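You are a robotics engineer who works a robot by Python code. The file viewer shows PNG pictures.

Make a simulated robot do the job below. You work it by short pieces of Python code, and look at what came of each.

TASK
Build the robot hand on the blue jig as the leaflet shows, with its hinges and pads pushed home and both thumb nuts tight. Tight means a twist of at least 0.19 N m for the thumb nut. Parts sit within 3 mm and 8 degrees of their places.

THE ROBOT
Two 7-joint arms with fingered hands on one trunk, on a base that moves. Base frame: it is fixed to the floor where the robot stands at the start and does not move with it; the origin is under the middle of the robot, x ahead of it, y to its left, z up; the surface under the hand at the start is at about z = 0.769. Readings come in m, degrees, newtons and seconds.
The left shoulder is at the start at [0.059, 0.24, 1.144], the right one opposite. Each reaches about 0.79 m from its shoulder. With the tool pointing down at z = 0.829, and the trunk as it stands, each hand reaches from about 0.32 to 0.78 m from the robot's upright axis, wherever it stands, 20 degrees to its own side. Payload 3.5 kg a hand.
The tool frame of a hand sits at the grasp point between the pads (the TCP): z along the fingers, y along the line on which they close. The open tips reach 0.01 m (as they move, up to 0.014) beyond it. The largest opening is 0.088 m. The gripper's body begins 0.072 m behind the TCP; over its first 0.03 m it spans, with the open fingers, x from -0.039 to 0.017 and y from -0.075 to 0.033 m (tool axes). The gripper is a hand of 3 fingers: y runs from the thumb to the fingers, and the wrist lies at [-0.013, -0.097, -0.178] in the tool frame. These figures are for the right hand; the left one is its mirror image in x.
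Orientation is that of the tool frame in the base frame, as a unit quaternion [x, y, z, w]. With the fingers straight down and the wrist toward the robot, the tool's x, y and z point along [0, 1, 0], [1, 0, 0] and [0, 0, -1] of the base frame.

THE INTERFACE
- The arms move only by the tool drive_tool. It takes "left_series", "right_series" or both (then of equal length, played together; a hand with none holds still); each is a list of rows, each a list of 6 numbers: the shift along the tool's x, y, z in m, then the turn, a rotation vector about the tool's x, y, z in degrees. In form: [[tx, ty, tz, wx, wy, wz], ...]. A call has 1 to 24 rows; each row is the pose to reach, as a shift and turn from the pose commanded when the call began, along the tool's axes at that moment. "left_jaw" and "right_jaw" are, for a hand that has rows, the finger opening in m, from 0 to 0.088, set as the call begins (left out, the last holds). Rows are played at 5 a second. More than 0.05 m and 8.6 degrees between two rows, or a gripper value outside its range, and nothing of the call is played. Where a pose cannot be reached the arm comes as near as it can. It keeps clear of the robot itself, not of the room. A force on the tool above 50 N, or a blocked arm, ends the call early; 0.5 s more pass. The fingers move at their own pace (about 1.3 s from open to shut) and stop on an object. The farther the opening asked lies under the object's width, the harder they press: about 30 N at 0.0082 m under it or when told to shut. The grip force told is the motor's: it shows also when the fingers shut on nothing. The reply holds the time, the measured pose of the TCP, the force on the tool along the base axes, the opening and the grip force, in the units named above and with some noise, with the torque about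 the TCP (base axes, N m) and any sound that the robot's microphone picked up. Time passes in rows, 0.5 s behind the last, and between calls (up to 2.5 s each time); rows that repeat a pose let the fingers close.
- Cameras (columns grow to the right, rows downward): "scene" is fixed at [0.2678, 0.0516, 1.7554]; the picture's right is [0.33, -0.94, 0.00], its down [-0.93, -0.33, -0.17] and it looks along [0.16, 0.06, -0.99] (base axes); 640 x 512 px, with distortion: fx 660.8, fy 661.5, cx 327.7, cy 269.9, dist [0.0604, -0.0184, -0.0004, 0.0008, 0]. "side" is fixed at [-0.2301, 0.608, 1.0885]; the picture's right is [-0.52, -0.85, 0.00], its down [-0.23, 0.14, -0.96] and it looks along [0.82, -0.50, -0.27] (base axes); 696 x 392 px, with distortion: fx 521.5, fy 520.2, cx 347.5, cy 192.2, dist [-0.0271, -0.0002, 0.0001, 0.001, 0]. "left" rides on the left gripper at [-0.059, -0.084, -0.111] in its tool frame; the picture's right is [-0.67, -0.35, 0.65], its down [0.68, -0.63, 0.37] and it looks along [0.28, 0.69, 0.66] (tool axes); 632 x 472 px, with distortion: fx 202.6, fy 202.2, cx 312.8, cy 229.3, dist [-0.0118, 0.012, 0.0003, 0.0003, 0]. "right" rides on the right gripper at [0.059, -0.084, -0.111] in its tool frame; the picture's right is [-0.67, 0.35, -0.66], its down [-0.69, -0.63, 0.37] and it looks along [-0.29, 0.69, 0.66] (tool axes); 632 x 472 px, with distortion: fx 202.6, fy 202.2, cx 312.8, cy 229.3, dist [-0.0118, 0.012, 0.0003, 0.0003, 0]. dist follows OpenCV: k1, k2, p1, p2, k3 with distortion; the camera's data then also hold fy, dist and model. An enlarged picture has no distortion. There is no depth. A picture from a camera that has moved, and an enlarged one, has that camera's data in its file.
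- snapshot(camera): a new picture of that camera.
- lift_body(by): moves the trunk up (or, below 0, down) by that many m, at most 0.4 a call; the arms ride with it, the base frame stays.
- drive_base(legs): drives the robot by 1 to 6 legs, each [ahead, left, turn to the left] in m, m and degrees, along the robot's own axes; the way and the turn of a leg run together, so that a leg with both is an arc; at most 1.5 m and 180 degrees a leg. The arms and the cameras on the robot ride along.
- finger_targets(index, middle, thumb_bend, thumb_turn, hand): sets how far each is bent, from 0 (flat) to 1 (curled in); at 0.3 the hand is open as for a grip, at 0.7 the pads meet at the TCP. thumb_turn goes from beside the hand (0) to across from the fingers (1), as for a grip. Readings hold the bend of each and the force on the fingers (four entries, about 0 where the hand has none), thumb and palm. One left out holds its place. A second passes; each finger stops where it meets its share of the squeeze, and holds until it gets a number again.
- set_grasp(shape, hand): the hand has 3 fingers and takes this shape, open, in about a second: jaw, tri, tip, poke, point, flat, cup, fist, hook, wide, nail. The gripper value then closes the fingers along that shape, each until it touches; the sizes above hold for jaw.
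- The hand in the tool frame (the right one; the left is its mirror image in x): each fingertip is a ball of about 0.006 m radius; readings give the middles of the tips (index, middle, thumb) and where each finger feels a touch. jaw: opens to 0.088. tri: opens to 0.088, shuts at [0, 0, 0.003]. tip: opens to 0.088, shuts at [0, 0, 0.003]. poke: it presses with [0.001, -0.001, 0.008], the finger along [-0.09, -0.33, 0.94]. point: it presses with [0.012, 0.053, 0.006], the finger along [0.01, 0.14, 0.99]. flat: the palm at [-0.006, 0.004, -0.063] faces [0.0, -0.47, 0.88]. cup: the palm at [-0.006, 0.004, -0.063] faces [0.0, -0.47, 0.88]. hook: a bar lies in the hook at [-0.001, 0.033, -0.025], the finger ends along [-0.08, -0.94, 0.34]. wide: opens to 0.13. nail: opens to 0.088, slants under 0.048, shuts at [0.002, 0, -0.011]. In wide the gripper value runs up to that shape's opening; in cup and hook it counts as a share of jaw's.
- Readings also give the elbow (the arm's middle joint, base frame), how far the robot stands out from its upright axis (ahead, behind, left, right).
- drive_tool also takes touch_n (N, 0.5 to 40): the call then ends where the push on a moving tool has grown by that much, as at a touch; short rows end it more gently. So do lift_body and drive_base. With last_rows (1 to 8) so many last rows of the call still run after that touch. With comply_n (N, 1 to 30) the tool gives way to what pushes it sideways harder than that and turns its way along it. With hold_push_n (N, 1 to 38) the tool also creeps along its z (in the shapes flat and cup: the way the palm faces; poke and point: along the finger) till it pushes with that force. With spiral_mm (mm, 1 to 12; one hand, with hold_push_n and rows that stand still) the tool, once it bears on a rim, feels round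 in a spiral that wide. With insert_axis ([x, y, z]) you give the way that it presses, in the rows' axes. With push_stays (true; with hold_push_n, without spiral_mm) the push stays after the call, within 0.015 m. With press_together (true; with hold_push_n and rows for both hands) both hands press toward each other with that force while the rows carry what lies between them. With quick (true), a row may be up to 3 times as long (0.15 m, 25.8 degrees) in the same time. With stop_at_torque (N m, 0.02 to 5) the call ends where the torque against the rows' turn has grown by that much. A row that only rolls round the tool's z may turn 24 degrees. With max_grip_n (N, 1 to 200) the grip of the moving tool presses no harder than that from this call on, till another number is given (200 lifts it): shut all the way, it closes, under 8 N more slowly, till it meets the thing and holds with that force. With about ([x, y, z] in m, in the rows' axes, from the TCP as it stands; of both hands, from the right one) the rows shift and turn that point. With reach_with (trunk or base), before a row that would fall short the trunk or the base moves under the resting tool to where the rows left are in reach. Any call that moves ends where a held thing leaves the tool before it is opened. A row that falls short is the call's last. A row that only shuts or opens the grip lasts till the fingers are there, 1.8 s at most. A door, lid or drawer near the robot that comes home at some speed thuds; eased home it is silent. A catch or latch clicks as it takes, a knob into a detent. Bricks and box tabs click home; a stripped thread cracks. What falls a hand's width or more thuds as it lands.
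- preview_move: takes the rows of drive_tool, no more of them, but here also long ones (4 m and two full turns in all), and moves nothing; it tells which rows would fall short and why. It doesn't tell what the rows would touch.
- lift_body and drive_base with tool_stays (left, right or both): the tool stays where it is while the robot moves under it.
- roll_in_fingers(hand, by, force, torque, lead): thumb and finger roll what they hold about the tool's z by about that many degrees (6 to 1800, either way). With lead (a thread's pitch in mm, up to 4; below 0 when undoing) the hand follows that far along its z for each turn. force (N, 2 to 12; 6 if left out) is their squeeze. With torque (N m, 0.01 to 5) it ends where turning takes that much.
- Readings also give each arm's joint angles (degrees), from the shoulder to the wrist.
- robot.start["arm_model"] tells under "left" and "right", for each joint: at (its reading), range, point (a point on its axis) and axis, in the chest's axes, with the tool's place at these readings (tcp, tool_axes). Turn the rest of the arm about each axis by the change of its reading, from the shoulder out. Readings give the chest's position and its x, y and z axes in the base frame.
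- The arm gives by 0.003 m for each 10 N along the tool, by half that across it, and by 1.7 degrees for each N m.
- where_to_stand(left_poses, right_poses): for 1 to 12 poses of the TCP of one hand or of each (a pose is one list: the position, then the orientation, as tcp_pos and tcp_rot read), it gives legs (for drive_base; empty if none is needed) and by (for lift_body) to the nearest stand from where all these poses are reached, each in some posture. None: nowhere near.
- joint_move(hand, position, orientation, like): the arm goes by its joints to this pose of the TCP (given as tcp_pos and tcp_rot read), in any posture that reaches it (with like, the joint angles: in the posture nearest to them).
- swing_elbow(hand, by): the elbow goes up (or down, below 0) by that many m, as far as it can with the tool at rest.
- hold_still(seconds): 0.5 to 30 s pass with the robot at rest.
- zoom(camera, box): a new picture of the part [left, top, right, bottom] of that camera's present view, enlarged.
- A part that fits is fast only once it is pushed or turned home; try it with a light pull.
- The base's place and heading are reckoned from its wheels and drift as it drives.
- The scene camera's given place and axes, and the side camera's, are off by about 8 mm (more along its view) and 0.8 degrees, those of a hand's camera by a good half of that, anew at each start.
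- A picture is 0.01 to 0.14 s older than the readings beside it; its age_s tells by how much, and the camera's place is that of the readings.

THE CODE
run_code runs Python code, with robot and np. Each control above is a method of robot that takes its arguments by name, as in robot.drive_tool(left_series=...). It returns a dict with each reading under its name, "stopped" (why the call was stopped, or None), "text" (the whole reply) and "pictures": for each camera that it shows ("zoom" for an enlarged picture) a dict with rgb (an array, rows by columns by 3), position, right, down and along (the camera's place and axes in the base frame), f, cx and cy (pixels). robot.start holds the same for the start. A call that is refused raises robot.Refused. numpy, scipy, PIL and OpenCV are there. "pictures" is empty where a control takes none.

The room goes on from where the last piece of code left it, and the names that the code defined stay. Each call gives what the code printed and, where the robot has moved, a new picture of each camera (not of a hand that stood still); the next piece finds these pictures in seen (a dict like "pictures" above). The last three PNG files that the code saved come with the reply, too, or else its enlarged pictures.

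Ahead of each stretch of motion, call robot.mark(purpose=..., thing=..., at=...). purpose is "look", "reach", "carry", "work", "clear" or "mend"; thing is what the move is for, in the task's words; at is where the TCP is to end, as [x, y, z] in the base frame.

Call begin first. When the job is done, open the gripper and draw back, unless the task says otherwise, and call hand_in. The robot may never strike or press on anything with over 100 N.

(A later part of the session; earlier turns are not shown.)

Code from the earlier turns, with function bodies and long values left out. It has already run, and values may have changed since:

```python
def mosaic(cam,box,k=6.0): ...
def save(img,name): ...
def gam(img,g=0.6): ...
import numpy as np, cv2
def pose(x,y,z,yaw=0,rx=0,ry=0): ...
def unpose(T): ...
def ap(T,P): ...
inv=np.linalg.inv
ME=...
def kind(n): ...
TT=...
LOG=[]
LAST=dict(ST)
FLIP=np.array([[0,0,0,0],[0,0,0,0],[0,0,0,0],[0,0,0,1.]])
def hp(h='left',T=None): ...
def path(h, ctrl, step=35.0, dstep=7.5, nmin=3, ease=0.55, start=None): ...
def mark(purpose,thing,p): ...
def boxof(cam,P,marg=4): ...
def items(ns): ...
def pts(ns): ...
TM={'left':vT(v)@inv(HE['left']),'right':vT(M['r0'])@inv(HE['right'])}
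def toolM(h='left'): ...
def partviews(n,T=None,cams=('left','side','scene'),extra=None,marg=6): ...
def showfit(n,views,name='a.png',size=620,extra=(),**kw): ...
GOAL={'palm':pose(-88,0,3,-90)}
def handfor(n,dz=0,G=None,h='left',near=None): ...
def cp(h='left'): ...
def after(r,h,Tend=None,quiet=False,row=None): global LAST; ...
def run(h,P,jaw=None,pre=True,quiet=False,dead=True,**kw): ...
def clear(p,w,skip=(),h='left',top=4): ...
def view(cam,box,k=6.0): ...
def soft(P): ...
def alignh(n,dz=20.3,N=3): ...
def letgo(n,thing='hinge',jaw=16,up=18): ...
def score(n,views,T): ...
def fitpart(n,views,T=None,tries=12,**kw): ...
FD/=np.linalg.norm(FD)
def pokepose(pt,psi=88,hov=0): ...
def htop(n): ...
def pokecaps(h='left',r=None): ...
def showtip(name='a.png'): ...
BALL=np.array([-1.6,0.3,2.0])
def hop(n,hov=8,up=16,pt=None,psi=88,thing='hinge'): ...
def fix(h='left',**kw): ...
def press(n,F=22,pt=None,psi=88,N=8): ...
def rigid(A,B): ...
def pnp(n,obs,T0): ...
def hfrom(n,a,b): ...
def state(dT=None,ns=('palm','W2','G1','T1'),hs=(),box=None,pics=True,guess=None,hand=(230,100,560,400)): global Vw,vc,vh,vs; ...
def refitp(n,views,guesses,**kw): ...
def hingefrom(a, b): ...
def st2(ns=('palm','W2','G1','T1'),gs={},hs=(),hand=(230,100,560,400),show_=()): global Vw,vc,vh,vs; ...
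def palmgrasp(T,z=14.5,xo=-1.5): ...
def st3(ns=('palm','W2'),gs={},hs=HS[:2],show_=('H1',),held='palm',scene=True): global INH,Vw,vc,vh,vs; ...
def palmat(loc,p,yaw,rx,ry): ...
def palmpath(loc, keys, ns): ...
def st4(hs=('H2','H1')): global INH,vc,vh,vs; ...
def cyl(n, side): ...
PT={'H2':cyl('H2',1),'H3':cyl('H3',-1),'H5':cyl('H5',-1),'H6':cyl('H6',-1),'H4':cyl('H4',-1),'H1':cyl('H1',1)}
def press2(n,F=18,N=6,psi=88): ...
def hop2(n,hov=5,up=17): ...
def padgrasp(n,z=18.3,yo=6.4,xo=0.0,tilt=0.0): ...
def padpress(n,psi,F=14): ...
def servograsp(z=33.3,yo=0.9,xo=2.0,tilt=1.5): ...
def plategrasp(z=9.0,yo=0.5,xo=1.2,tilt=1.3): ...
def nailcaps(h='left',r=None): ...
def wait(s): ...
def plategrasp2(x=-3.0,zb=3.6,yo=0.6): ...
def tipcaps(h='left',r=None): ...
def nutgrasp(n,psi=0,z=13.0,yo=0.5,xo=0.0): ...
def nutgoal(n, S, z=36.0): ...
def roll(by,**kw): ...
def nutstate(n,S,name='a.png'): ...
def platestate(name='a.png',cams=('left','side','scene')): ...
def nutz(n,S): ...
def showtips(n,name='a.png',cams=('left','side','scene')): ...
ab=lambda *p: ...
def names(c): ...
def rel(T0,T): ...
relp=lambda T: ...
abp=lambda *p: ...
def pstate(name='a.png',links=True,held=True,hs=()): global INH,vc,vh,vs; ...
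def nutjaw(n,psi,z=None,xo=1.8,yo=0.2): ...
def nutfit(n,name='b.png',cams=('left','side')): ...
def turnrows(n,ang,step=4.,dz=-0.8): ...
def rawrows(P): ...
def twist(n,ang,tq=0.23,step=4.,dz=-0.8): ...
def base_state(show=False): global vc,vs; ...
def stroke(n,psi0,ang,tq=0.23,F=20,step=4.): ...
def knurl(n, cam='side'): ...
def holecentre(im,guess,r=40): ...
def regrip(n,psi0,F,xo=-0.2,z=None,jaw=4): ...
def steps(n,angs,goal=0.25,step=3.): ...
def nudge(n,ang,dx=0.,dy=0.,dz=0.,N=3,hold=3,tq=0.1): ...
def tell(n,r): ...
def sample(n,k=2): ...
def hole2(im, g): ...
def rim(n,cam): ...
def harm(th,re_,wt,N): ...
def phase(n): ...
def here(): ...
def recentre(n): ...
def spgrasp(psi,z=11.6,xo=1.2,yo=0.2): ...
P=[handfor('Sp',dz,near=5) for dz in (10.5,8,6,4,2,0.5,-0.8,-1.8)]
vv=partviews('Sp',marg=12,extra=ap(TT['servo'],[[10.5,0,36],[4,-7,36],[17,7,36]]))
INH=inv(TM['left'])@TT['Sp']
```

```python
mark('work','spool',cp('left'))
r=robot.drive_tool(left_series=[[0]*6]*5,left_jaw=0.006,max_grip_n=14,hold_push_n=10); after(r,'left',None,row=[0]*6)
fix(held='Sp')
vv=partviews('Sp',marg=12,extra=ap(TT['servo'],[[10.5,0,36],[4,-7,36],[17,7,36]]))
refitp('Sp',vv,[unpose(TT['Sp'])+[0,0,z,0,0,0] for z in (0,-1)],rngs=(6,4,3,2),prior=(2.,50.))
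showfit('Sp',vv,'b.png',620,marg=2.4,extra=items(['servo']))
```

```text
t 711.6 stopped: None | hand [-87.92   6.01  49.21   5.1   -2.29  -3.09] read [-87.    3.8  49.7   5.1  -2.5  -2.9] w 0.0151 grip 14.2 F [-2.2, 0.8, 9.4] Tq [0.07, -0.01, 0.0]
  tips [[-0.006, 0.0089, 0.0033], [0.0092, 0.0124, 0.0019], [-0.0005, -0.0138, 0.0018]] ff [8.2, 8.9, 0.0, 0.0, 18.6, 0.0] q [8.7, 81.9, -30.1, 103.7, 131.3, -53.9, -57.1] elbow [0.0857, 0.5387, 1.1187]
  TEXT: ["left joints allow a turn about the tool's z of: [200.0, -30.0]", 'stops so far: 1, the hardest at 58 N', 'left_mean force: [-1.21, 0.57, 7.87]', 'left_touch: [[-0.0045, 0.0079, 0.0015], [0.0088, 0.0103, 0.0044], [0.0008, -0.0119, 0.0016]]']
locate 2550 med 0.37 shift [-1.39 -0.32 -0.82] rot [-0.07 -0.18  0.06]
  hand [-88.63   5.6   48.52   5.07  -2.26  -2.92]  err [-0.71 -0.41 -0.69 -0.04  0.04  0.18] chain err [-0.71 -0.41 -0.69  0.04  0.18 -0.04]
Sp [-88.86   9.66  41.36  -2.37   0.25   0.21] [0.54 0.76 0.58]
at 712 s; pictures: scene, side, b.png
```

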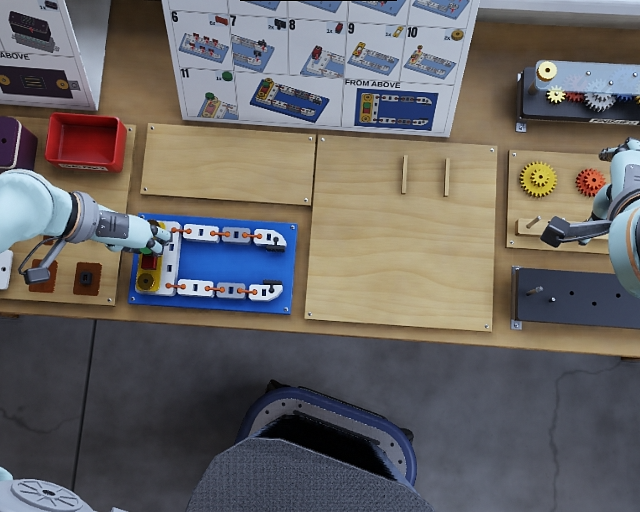

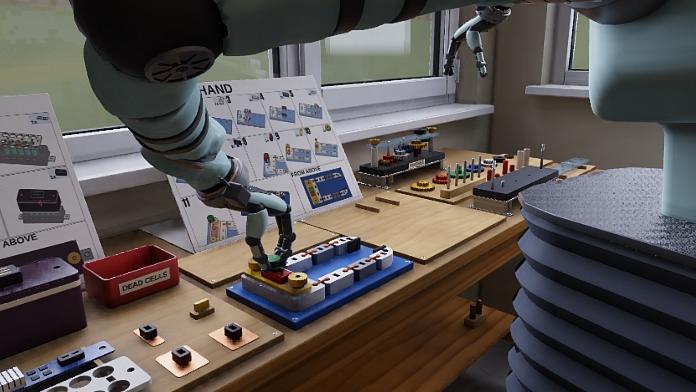

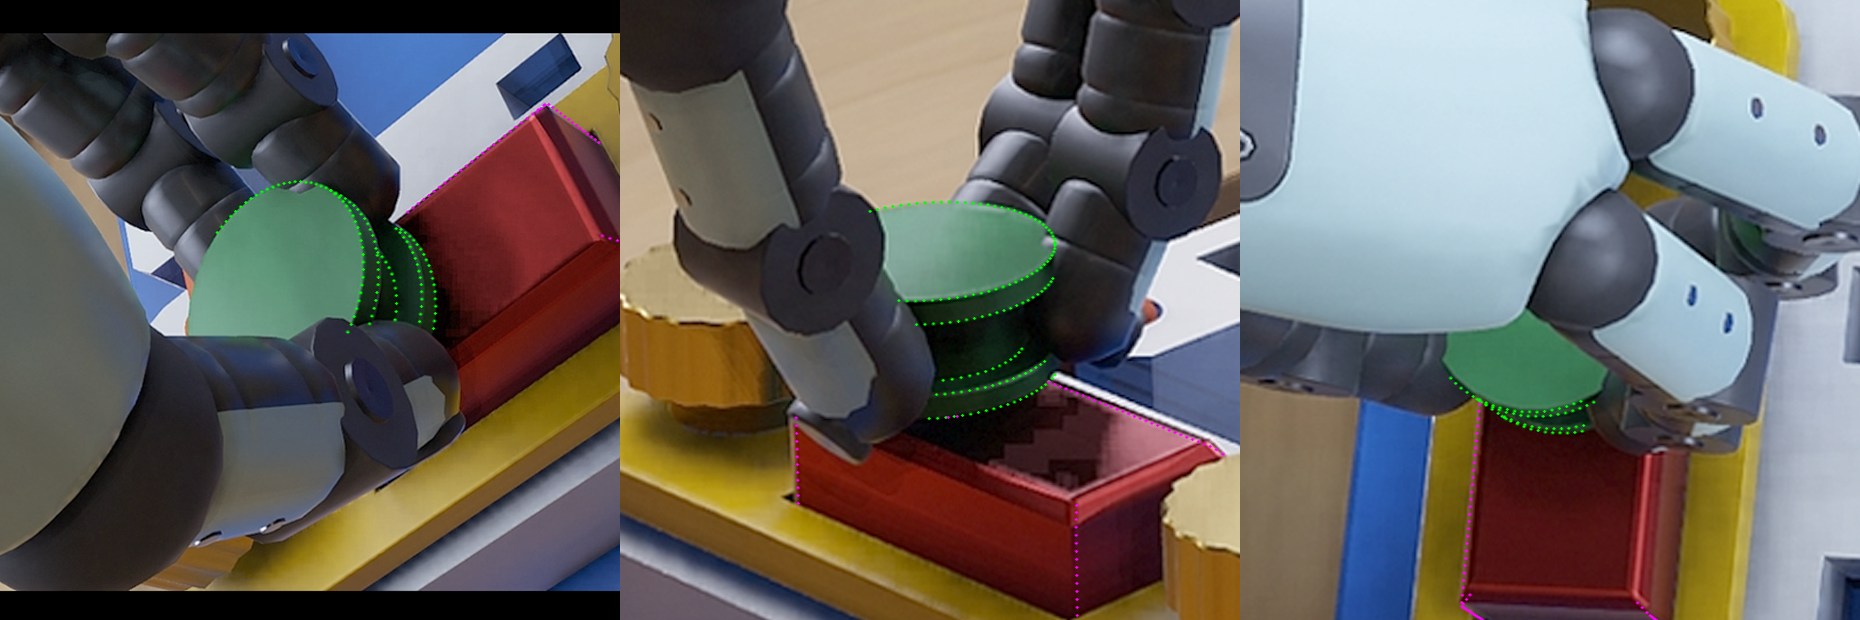

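```python
here(); c=cp('left')
g=np.array([TT['G2'][0,3]+1.0,TT['G2'][1,3],17.0,89,0,0]); hv=g+[0,0,14,0,0,0]
P=[c+[0,0,1,0,0,0],c+[0,0,2,0,0,0]]+soft(path('left',[np.r_[c[:2],72,c[3:]],np.r_[-62,16,80,24,0,0],np.r_[10,36,66,72,0,0],np.r_[g[:2],50,g[3:]],hv],start=c+[0,0,2,0,0,0],step=26))
print(len(P),[clear(p,35,top=1)[0] for p in P])
mark('clear','spool',c+[0,0,25,0,0,0])
r=run('left',P[:5],jaw=35,quiet=True) if False else None
mark('reach','link, to try the hinges with a light pull',g)
r=run('left',P,jaw=35); fix()
def fitall(ns,cams=('left','side','scene'),dof=6):
    for n in ns:
        vv=partviews(n,cams=cams,marg=5); p=unpose(TT[n]); kw=dict(step=0.5,prior=(2.,60.)) if n[0] in 'HPNS' else {}
        refitp(n,vv,[p],rngs=(6,4,2.5,2),dof=dof,**kw)
fitall(['palm','W1','G2','T2','H1','H4','H6','P1','Sp'])
vv=partviews('G2',marg=30); showfit('G2',vv,'b.png',620,marg=2.0,extra=items(['H4','H6']))
```

```text
19 [(5.9, 'Sp'), (6.0, 'Sp'), (5.3, 'Sp'), (9.0, 'Sp'), (12.2, 'Sp'), (13.9, 'Sp'), (14.2, 'Sp'), (15.0, 'Sp'), (20.7, 'Sp'), (30.0, 'Sp'), (38.5, 'H4'), (36.6, 'H4'), (34.4, 'H4'), (32.4, 'G2'), (29.1, 'G2'), (24.0, 'G2'), (14.8, 'G2'), (9.4, 'G2'), (7.9, 'G2')]
t 715.7 stopped: None | hand [34.09 41.89 31.   89.    0.    0.  ] read [35.1 39.6 27.9 89.1 -0.4 -0. ] w 0.0358 grip 0.0 F [-0.5, 0.0, 0.7] Tq [0.02, 0.01, -0.03]
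  tips [[-0.0054, 0.0237, 0.003], [0.0091, 0.0233, 0.0025], [-0.0002, -0.0245, 0.0023]] ff [0.0, 0.0, 0.0, 0.0, 0.1, 0.1] q [17.5, 48.7, -35.9, 121.1, 40.6, -96.3, 96.9] elbow [0.1284, 0.4503, 0.9744]
  TEXT: ["left joints allow a turn about the tool's z of: [300.0, -80.0]", 'stops so far: 1, the hardest at 58 N']
locate 2441 med 0.67 shift [ 0.95 -0.09 -0.9 ] rot [ 0.04 -0.24 -0.01]
  hand [35.76 42.02 27.85 89.12 -0.12  0.15]  err [ 1.68  0.13 -3.15  0.12 -0.12  0.15] chain err [ 1.68  0.13 -3.15 -0.12  0.15  0.12]
palm [-88.08   0.7    3.26 -90.66   0.11   0.01] [0.54 0.89 0.87]
W1 [-19.89  41.59   3.19  -0.9   -0.4   -0.03] [0.88 0.94 0.75]
G2 [32.8  41.71  3.12  0.67  0.02  0.05] [0.76 0.77 0.78]
T2 [81.85 41.78  2.94 -0.13 -0.12  0.11] [0.81 0.78 0.82]
H1 [-49.04  42.42   2.89   2.1   -0.43   0.18] [0.71 0.63]
numpy/_core/fromnumeric.py:3860: RuntimeWarning: Mean of empty slice.
  return _methods._mean(a, axis=axis, dtype=dtype,
numpy/_core/_methods.py:144: RuntimeWarning: invalid value encountered in scalar divide
  ret = ret.dtype.type(ret / rcount)
H4 [ 9.47 42.33  3.   -0.63  0.    0.  ] []
H6 [56.41 41.81  2.84  2.12 -0.04  1.89] [0.73 0.66]
P1 [ 93.17  39.41   2.26 179.94   0.64  -0.13] [0.38 0.5  0.35]
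Sp [-88.38   9.99  41.4   -2.55  -0.5   -0.56] [0.54 0.52]
at 716 s; pictures: scene, left, side, b.png
```

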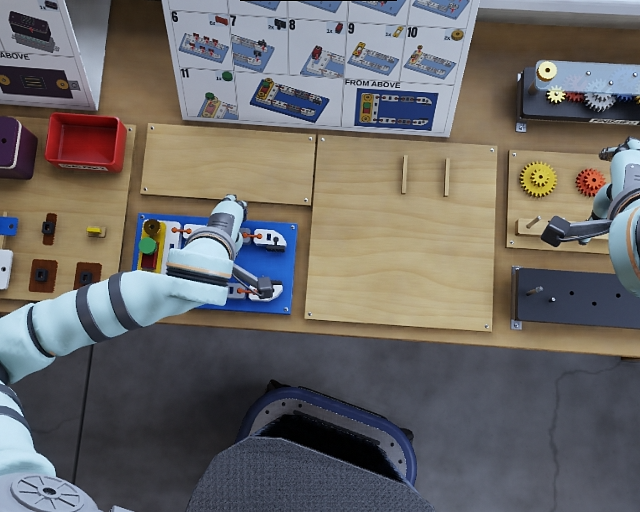

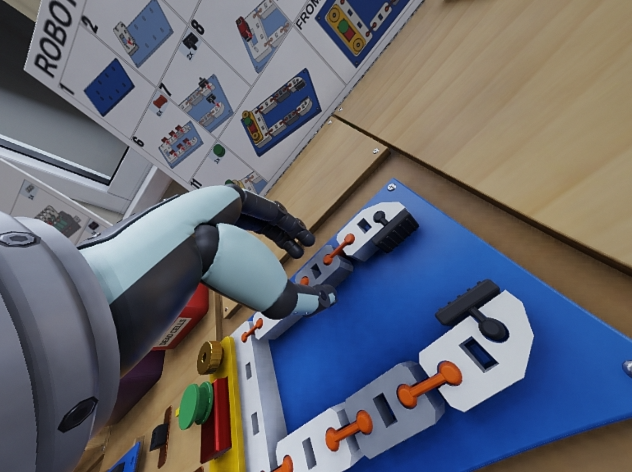

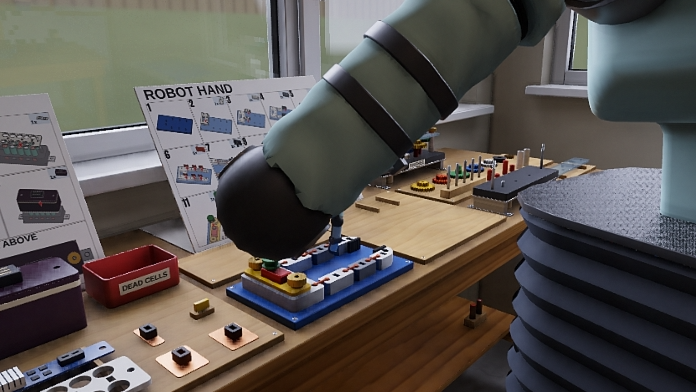

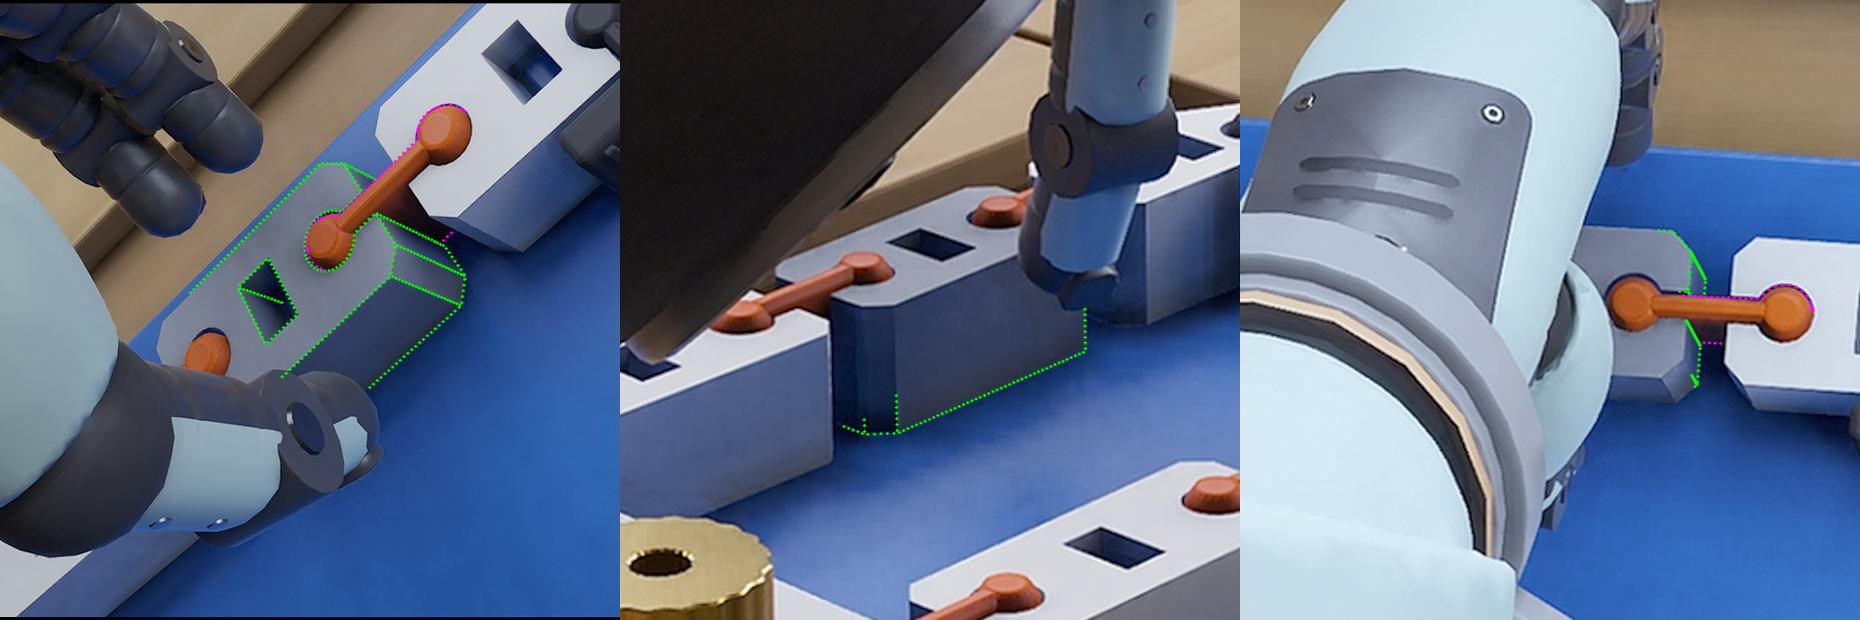

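```python
for n in ('W1','G2','T2','H1','H6','P1','palm'):
    p=unpose(TT[n]); TT[n]=pose(p[0],p[1],3,p[3])
fix(); here(); g=np.array([TT['G2'][0,3]+1.0,TT['G2'][1,3],16.8,90.5,0,0])
r=run('left',[np.r_[g[:2],z,g[3:]] for z in (24.5,20.5,17.8,16.8)],jaw=29,touch_n=5,quiet=True); fix()
print('link in tool',ap(inv(toolM()),ap(TT['G2'],[0,0,9])).round(2),r['stopped'])
c=cp('left'); g2=np.r_[g[:2],c[2],g[3:]]
mark('work','link, to try the hinges with a light pull',g2+[0,0,3.5,0,0,0])
r=run('left',[g2]*4,jaw=8,max_grip_n=12); fix()
r=run('left',[g2+[0,0,z,0,0,0] for z in (1.2,2.6,3.6,3.6)],touch_n=4); fix(held='G2')
refitp('G2',partviews('G2',cams=('left','side'),marg=8),[unpose(TT['G2'])+[0,0,z,0,0,0] for z in (0,2,3.5)],rngs=(8,5,3,2))
Pb=pts(['W1','G2','T2']); ws=view('side',boxof('side',Pb,3)); wl=view('left',boxof('left',pts(['H4','G2','T2']),3))
save(cv2.resize(gam(ws['rgb'],0.65),None,fx=2,fy=2,interpolation=cv2.INTER_CUBIC),'a.png'); save(gam(wl['rgb'],0.65),'b.png')
```

```text
locate 2458 med 0.5 shift [ 0.84  0.07 -0.86] rot [ 0.01 -0.15 -0.  ]
  hand [35.76 42.05 27.74 89.11 -0.2   0.11]  err [ 1.67  0.16 -3.26  0.11 -0.2   0.11] chain err [ 1.67  0.16 -3.26 -0.2   0.11  0.11]
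locate 2225 med 0.56 shift [ 0.07  0.03 -0.01] rot [-0.14 -0.06 -0.11]
  hand [34.1  41.76 16.44 90.46  0.1   0.08]  err [ 0.3   0.05 -0.36 -0.04  0.1   0.08] chain err [ 0.3   0.05 -0.36  0.1   0.08 -0.04]
link in tool [ 1.29 -0.05  4.44] None
t 718.0 stopped: None | hand [33.8  41.71 16.55 90.5   0.    0.  ] read [33.6 40.2 17.2 90.3  0.   0. ] w 0.0207 grip 12.0 F [-1.6, -1.6, -0.3] Tq [0.02, 0.04, -0.02]
  tips [[-0.004, 0.0157, 0.0033], [0.0087, 0.015, 0.0029], [0.0007, -0.0146, 0.0017]] ff [5.9, 2.7, 0.0, 0.0, 10.7, 0.0] q [17.0, 48.3, -37.2, 119.7, 38.0, -94.8, 98.2] elbow [0.125, 0.4494, 0.971]
  TEXT: ["left joints allow a turn about the tool's z of: [60.0, -90.0]", 'stops so far: 1, the hardest at 58 N', 'left_mean force: [-0.73, -0.76, -0.25]', 'left_touch: [[-0.0039, 0.0106, 0.0034], [0.0085, 0.012, 0.0027], [-0.0005, -0.011, 0.0015]]']
locate 2228 med 0.59 shift [ 0.01 -0.05 -0.66] rot [-0.13 -0.05 -0.09]
  hand [33.78 41.41 15.92 90.43  0.03  0.03]  err [-0.02 -0.3  -0.63 -0.07  0.03  0.03] chain err [ 0.1  -0.28 -0.76  0.07  0.06 -0.08]
t 718.9 stopped: None | hand [33.8  41.71 20.15 90.5   0.    0.  ] read [33.5 40.5 20.2 90.3 -0.1  0.1] w 0.021 grip 12.2 F [-1.8, -0.8, -1.4] Tq [-0.02, 0.03, -0.03]
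  tips [[-0.004, 0.0157, 0.0033], [0.0087, 0.015, 0.0029], [0.0007, -0.0146, 0.0017]] ff [5.7, 2.7, 0.0, 0.1, 10.9, 0.1] q [17.2, 48.4, -36.9, 120.1, 38.7, -95.6, 98.3] elbow [0.1225, 0.4509, 0.9727]
  TEXT: ["left joints allow a turn about the tool's z of: [60.0, -90.0]", 'stops so far: 1, the hardest at 58 N', 'left_touch: [[-0.0046, 0.011, 0.0031], [0.0086, 0.0102, 0.0019], [-0.0005, -0.0111, 0.0018]]']
locate 2144 med 0.55 shift [ 0.08 -0.14 -0.46] rot [-0.06 -0.12 -0.09]
  hand [33.81 41.55 19.51 90.41  0.01  0.12]  err [ 0.   -0.16 -0.64 -0.09  0.01  0.12] chain err [ 0.09 -0.27 -1.02  0.06  0.16 -0.13]
G2 [32.35 42.54  6.05  1.32 -1.22 -0.2 ] [0.82]
at 719 s; pictures: scene, left, side, a.png, b.png
```

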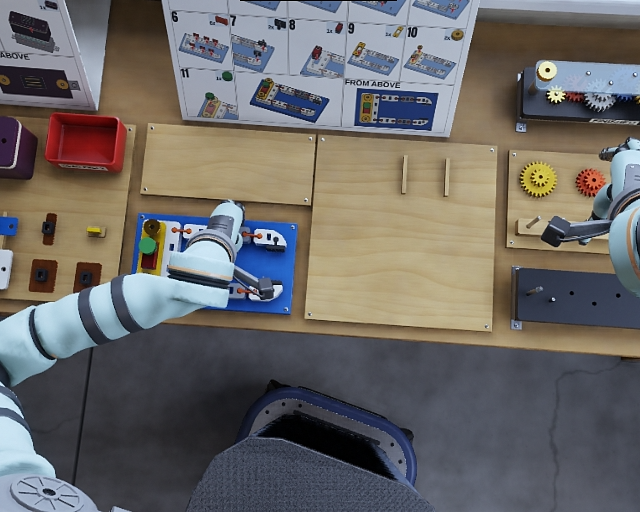

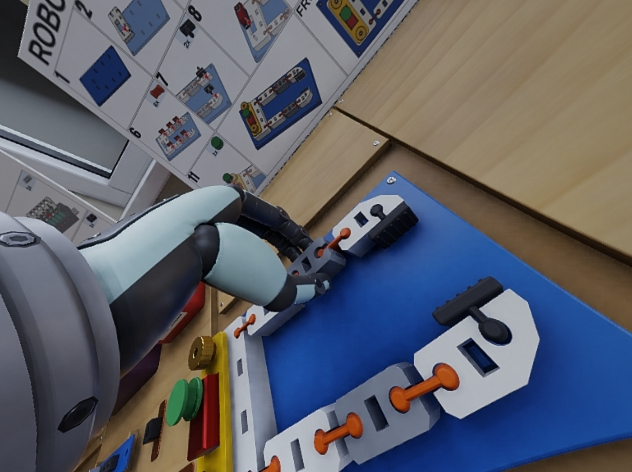

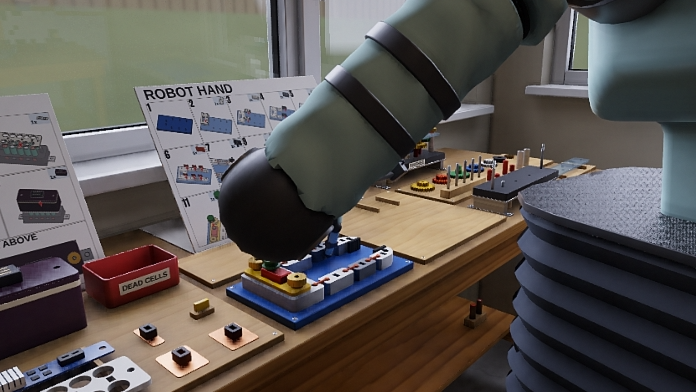

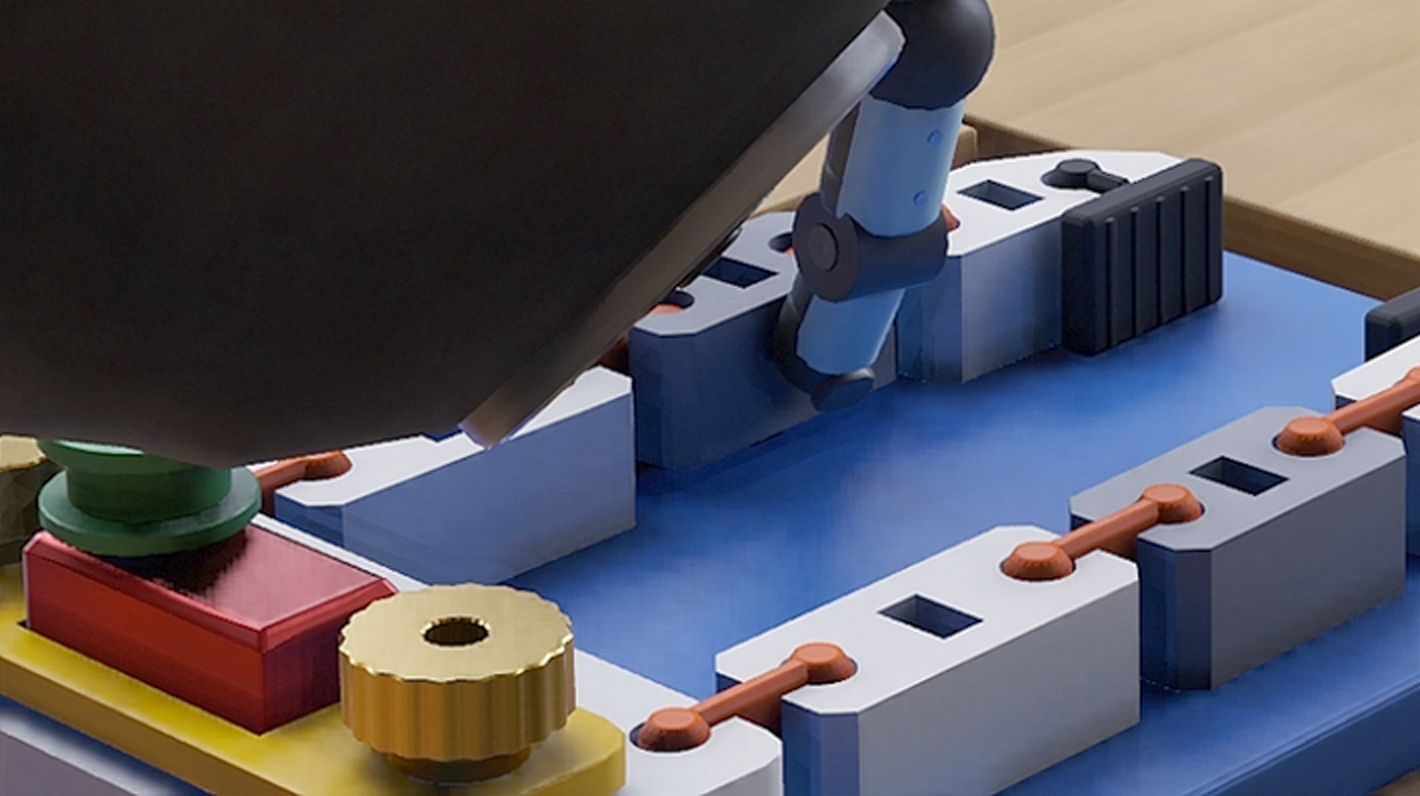

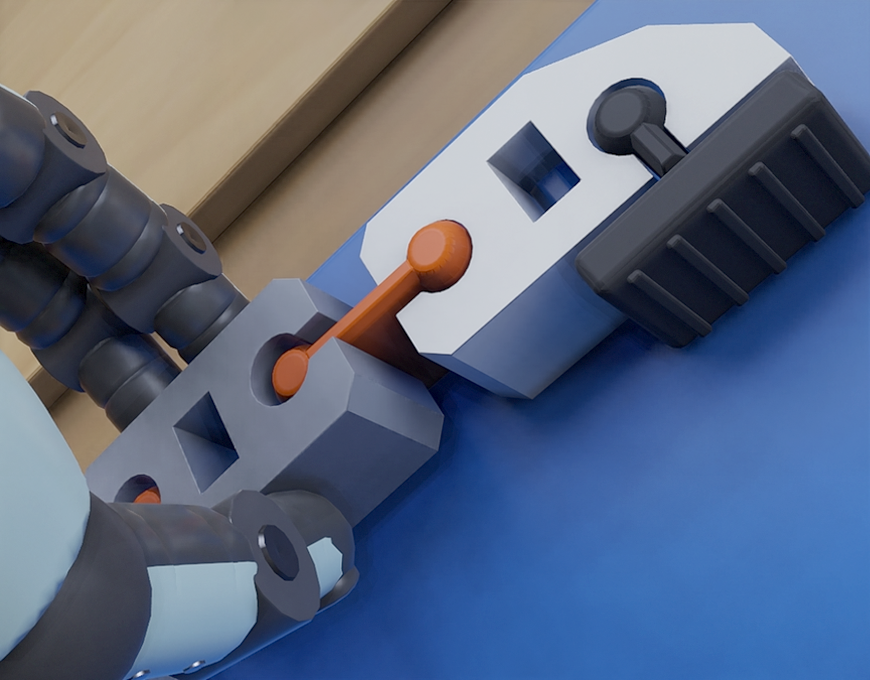

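```python
w=mosaic('scene',[168,0,470,140],6); img=w['rgb']; print(img.shape); save(gam(img,0.8),'a.png')
w=mosaic('left',[0,0,400,215],4); img=w['rgb']; print(img.shape); save(gam(img,0.7),'b.png')
```

```text
(829, 1802, 3)
(861, 1581, 3)
at 719 s; pictures: a.png, b.png
```

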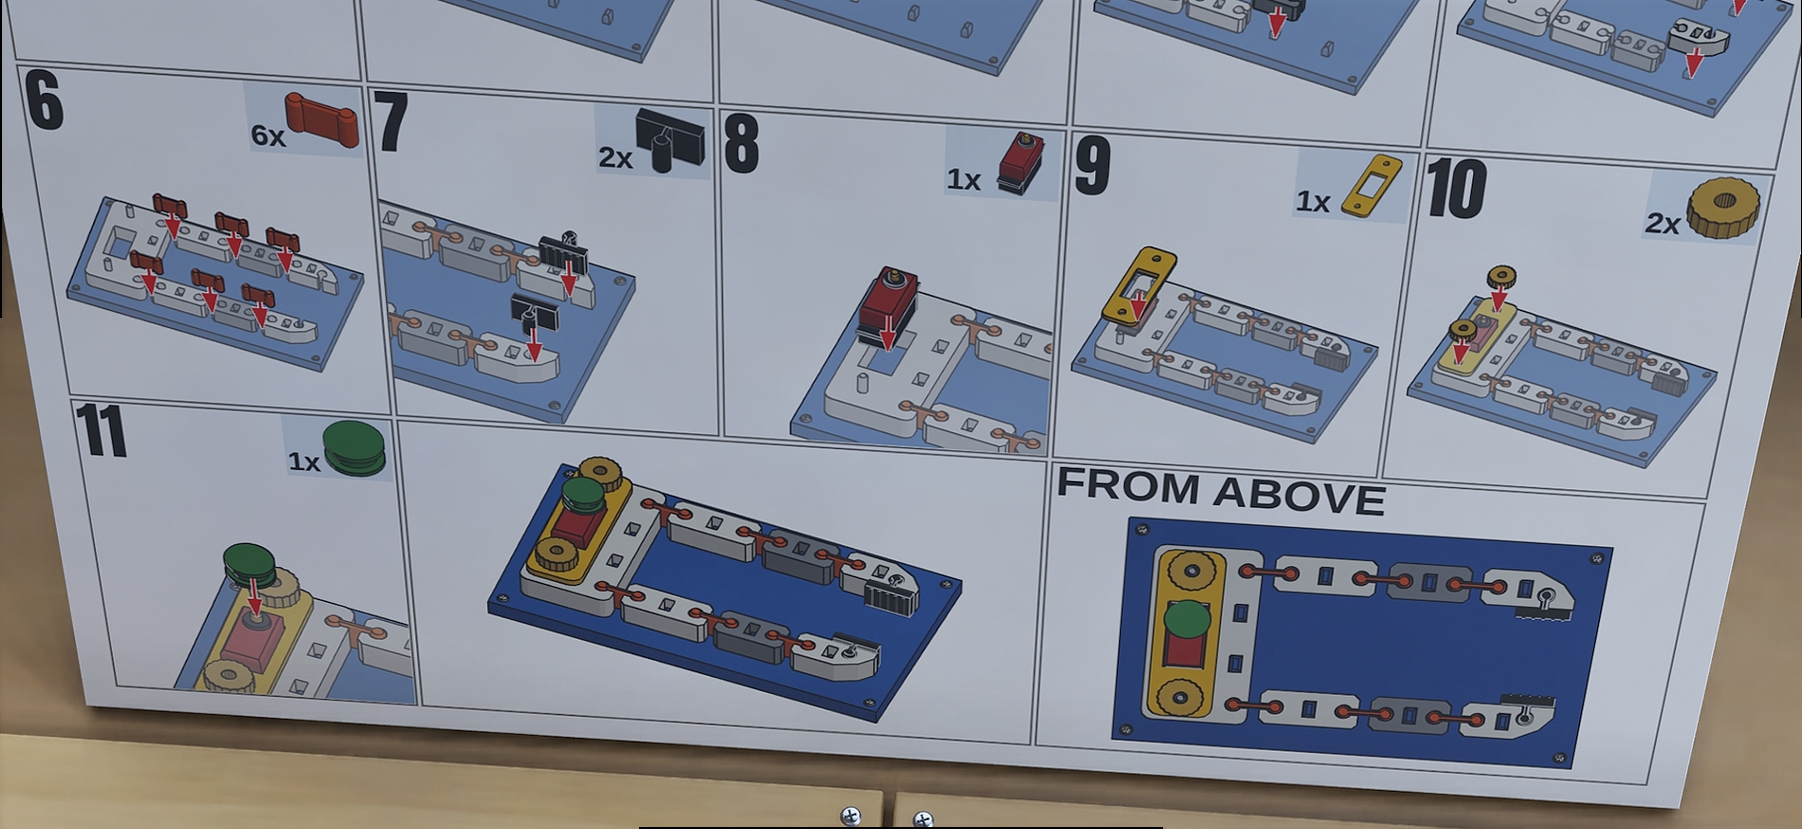

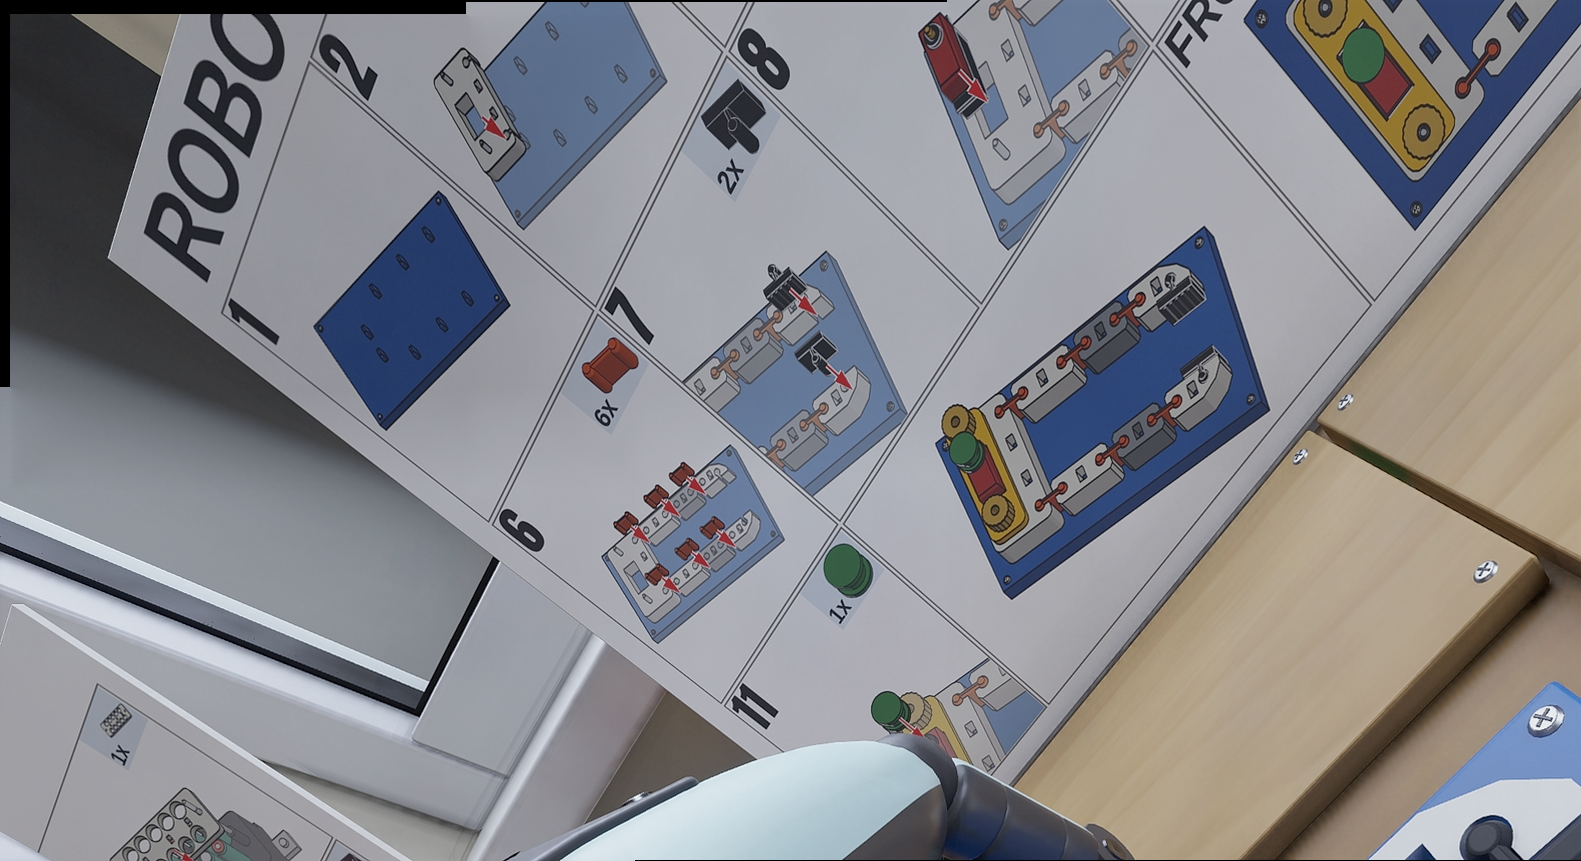

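```python
c=cp('left'); mark('work','link, to try the hinges with a light pull',c-[0,0,4,0,0,0])
r=run('left',[c-[0,0,z,0,0,0] for z in (1.5,3,4.2,5.2)],touch_n=5); fix(held='G2'); here()
c=cp('left'); up=np.r_[c[0]+10,c[1],56,88,0,0]; mark('clear','link',up)
r=run('left',[c,c+[0,0,0.5,0,0,0],c+[0,0,7,0,0,0],c+[1,0,19,0,0,0],np.r_[c[0]+5,c[1],48,89,0,0],up],jaw=30,quiet=True)
TT['G2']=pose(32.6,42,3,1.0); fix(held='G2')
r=robot.set_grasp(shape='poke',hand='left'); after(r,'left',TM['left'].copy(),row=[0]*6); handcaps=pokecaps
fix(held='G2'); fitall(['G2','T2','W1'],cams=('left','scene'),dof=3); fitall(['H6','P1'],cams=('left','scene'),dof=3); fix()
print(cyl('H6',1),cyl('H6',-1))
vv=partviews('H6',marg=30,cams=('left','side')); showfit('H6',vv,'b.png',620,marg=3.0,extra=items(['G2','T2','P1']))
```

```text
t 720.1 stopped: None | hand [33.81 41.6  14.5  90.44  0.01  0.09] read [32.9 38.  16.6 90.3  0.1 -0.1] w 0.021 grip 11.8 F [-1.1, -2.0, 0.9] Tq [0.0, -0.01, 0.02]
  tips [[-0.004, 0.0157, 0.0033], [0.0091, 0.0154, 0.0017], [0.0007, -0.0146, 0.0017]] ff [5.9, 3.2, 0.1, 0.0, 10.6, 0.1] q [16.9, 48.3, -37.1, 119.6, 37.8, -94.7, 98.1] elbow [0.1231, 0.4485, 0.9663]
  TEXT: ["left joints allow a turn about the tool's z of: [60.0, -90.0]", 'stops so far: 1, the hardest at 58 N', 'left_touch: [[-0.0041, 0.0112, 0.0014], [0.0094, 0.0119, 0.0022], [-0.0002, -0.0107, 0.002]]']
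locate 2083 med 0.57 shift [0.03 0.35 0.04] rot [-0.12 -0.08 -0.08]
  hand [33.59 41.45 15.99 90.42  0.1   0.04]  err [-0.22 -0.15  1.49 -0.02  0.09 -0.05] chain err [-0.15 -0.31  0.88  0.13  0.04 -0.1 ]
locate 2513 med 0.52 shift [-0.56  0.27 -0.88] rot [-0.03 -0.06  0.03]
  hand [42.47 41.52 54.67 88.22  0.06 -0.2 ]  err [-1.12  0.07 -1.33  0.22  0.06 -0.2 ] chain err [-1.12  0.07 -1.33  0.06 -0.2   0.22]
t 724.4 stopped: None | hand [42.47 41.52 54.67 88.22  0.06 -0.2 ] read [42.3 39.6 55.9 88.1 -0.1 -0.3] w 0.0001 grip 0.1 F [0.3, 0.1, 0.1] Tq [0.02, 0.01, -0.04]
  tips [[-0.0017, 0.0021, 0.0028], [0.0079, -0.0035, -0.0352], [-0.0098, 0.0026, -0.0332]] ff [0.0, 0.0, 0.0, 0.0, 0.1, 0.0] q [19.0, 48.9, -34.0, 124.6, 45.2, -101.5, 97.9] elbow [0.136, 0.4498, 0.976]
  TEXT: ['stops so far: 1, the hardest at 58 N']
locate 2644 med 0.52 shift [-0.08  0.32 -0.57] rot [-0.07 -0.08  0.02]
  hand [42.55 41.48 54.5  88.21  0.05 -0.19]  err [ 0.09 -0.04 -0.17 -0.01 -0.01  0.01] chain err [-0.84  0.01 -1.31  0.04 -0.16  0.18]
G2 [32.56 42.2   3.    0.02  0.    0.  ] [0.79 0.06]
T2 [81.94 41.76  3.   -0.78  0.    0.  ] [0.79 0.75]
W1 [-20.07  41.67   3.    -1.19   0.     0.  ] [0.87 0.87]
H6 [57.1  42.22  3.   -0.39  0.    0.  ] [0.7  0.38]
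P1 [  92.69   38.95    3.   -178.08    0.      0.  ] [0.33 0.37]
locate 2984 med 0.42 shift [-0.    0.26 -0.67] rot [-0.07 -0.12  0.04]
  hand [42.56 41.46 54.47 88.22  0.07 -0.16]  err [ 0.1  -0.06 -0.2  -0.01  0.01  0.04] chain err [-0.83 -0.01 -1.34  0.06 -0.13  0.18]
[68.499  42.1421 23.    ] [45.6995 42.2963 23.    ]
at 724 s; pictures: scene, left, side, b.png
```

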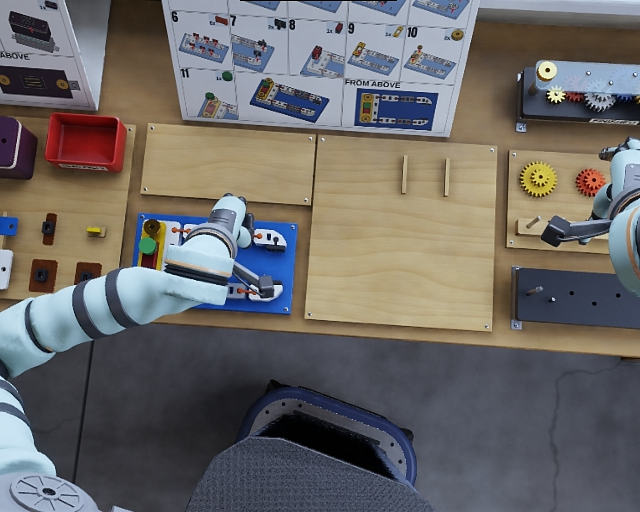

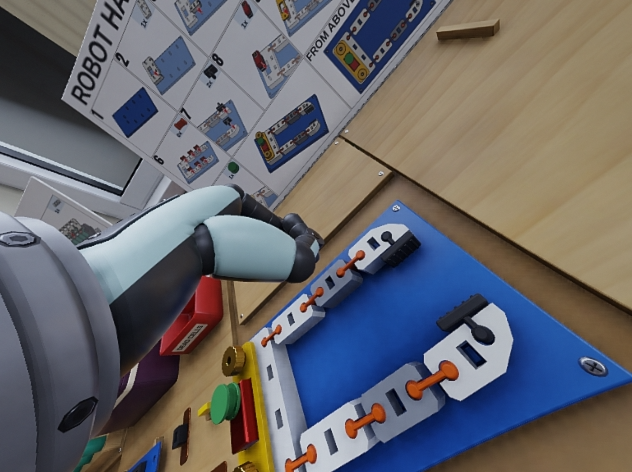

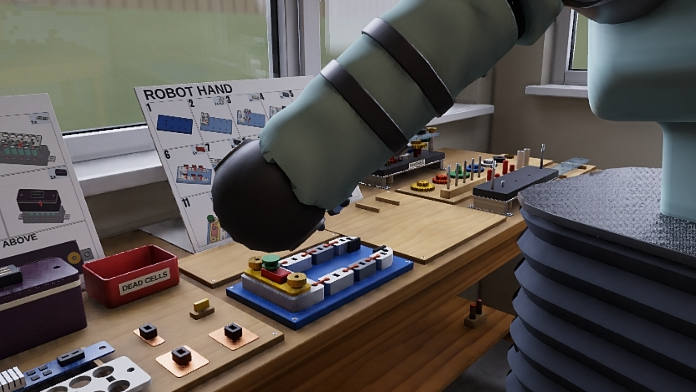

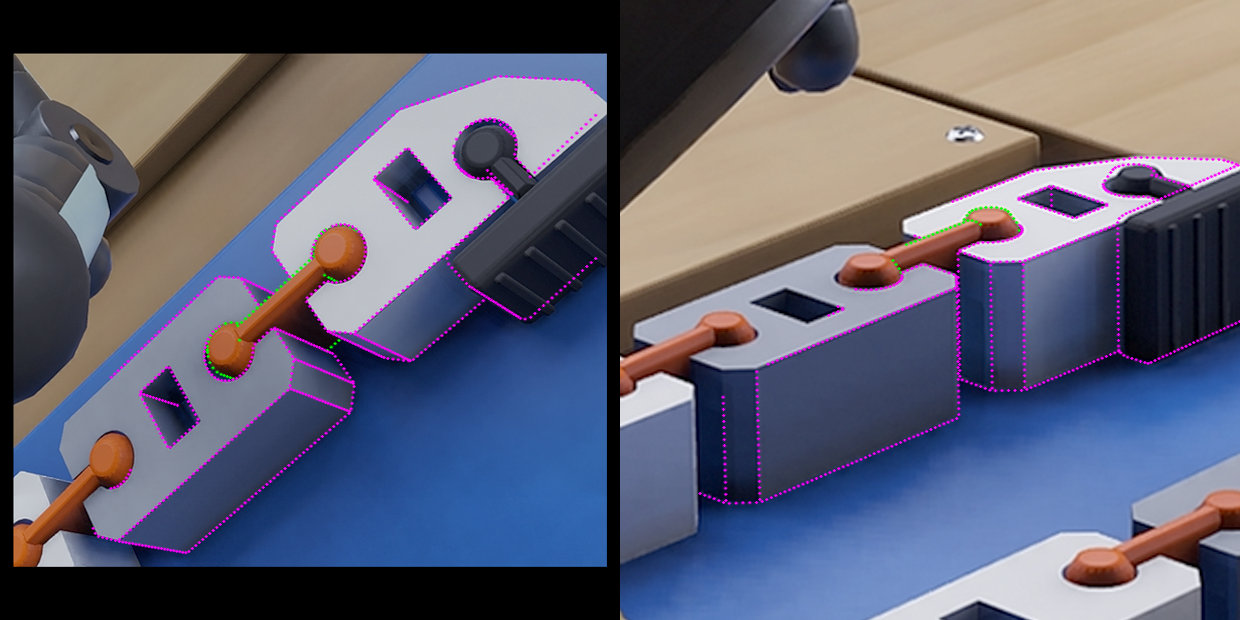

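```python
print([(x[1],x[4]['left_elbow']) for x in LOG if x[4]['left_shape']=='poke'][-8:-2])
PT['H6']=cyl('H6',1); c=cp('left'); g=pokepose(PT['H6'],hov=5); print(g.round(1))
mark('work','hinge',pokepose(PT['H6'],hov=-3))
P=soft(path('left',[np.r_[(c[:2]+g[:2])/2,52,(c[3:]+g[3:])/2],np.r_[g[:2],44,g[3:]],g],start=c,step=20,dstep=6,nmin=5))
r=run('left',P); fix(); t=ap(toolM(),BALL)-PT['H6']; print('tip over target',t.round(2))
if r['stopped'] is None and np.linalg.norm(t[:2])<3 and t[2]>7:
    here(); ok=press2('H6',F=34,N=8); print(ok,LAST.get('heard'))
showtip()
```

```text
[(235.8, [0.1566, 0.4788, 1.0348]), (237.3, [0.158, 0.4795, 1.0276]), (238.8, [0.1323, 0.5082, 1.0674]), (240.4, [0.133, 0.5052, 1.0646]), (242.1, [0.1112, 0.5277, 1.094]), (244.0, [0.1146, 0.5181, 1.082])]
[66.7 41.3 35.6 88.  19.1 -5.9]
t 726.1 stopped: None | hand [66.7  41.29 35.64 88.   19.1  -5.93] read [67.8 40.5 37.3 87.7 18.8 -6.2] w 0.0001 grip 0.1 F [1.0, 0.6, -0.2] Tq [-0.01, 0.02, 0.03]
  tips [[-0.002, -0.002, 0.0015], [0.0079, -0.0034, -0.0393], [-0.0051, -0.0028, -0.0355]] ff [0.0, 0.1, 0.0, 0.1, 0.0, 0.0] q [12.4, 45.8, -42.9, 123.6, 7.2, -84.2, 104.5] elbow [0.1005, 0.4409, 0.9546]
  TEXT: ["left joints allow a turn about the tool's z of: [320.0, -80.0]", 'stops so far: 1, the hardest at 58 N']
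locate 2367 med 0.41 shift [0.25 1.02 0.01] rot [-0.14  0.02 -0.07]
  hand [67.93 42.39 35.9  87.9  18.84 -6.15]  err [ 1.23  1.11  0.27 -0.1  -0.26 -0.22] chain err [ 0.49  1.11 -0.83 -0.2  -0.31  0.01]
tip over target [ 1.24  1.1  11.27]
locate 2089 med 0.49 shift [ 0.71 -1.15 -0.54] rot [-0.03 -0.13  0.07]
  hand [67.58 39.53 26.61 88.21 20.13 -5.97]  err [ 0.89 -1.45  0.4  -0.22  0.03  0.21] chain err [ 0.89 -1.45  0.4   0.05  0.28 -0.17]
H6 t 728.2 None F [-1.2, 1.3, 34.1] ff [33.8, 0.0, 0.0, 0.0, 0.1, 0.1] tip [-0.0024, 0.0011, 0.0027] touch [[-0.0011, 0.0, 0.0049], None, None] tip vs target [ 0.88 -1.72  1.99] []
True None
tip [70.26 41.37 24.68]
at 728 s; pictures: scene, left, side, a.png
```

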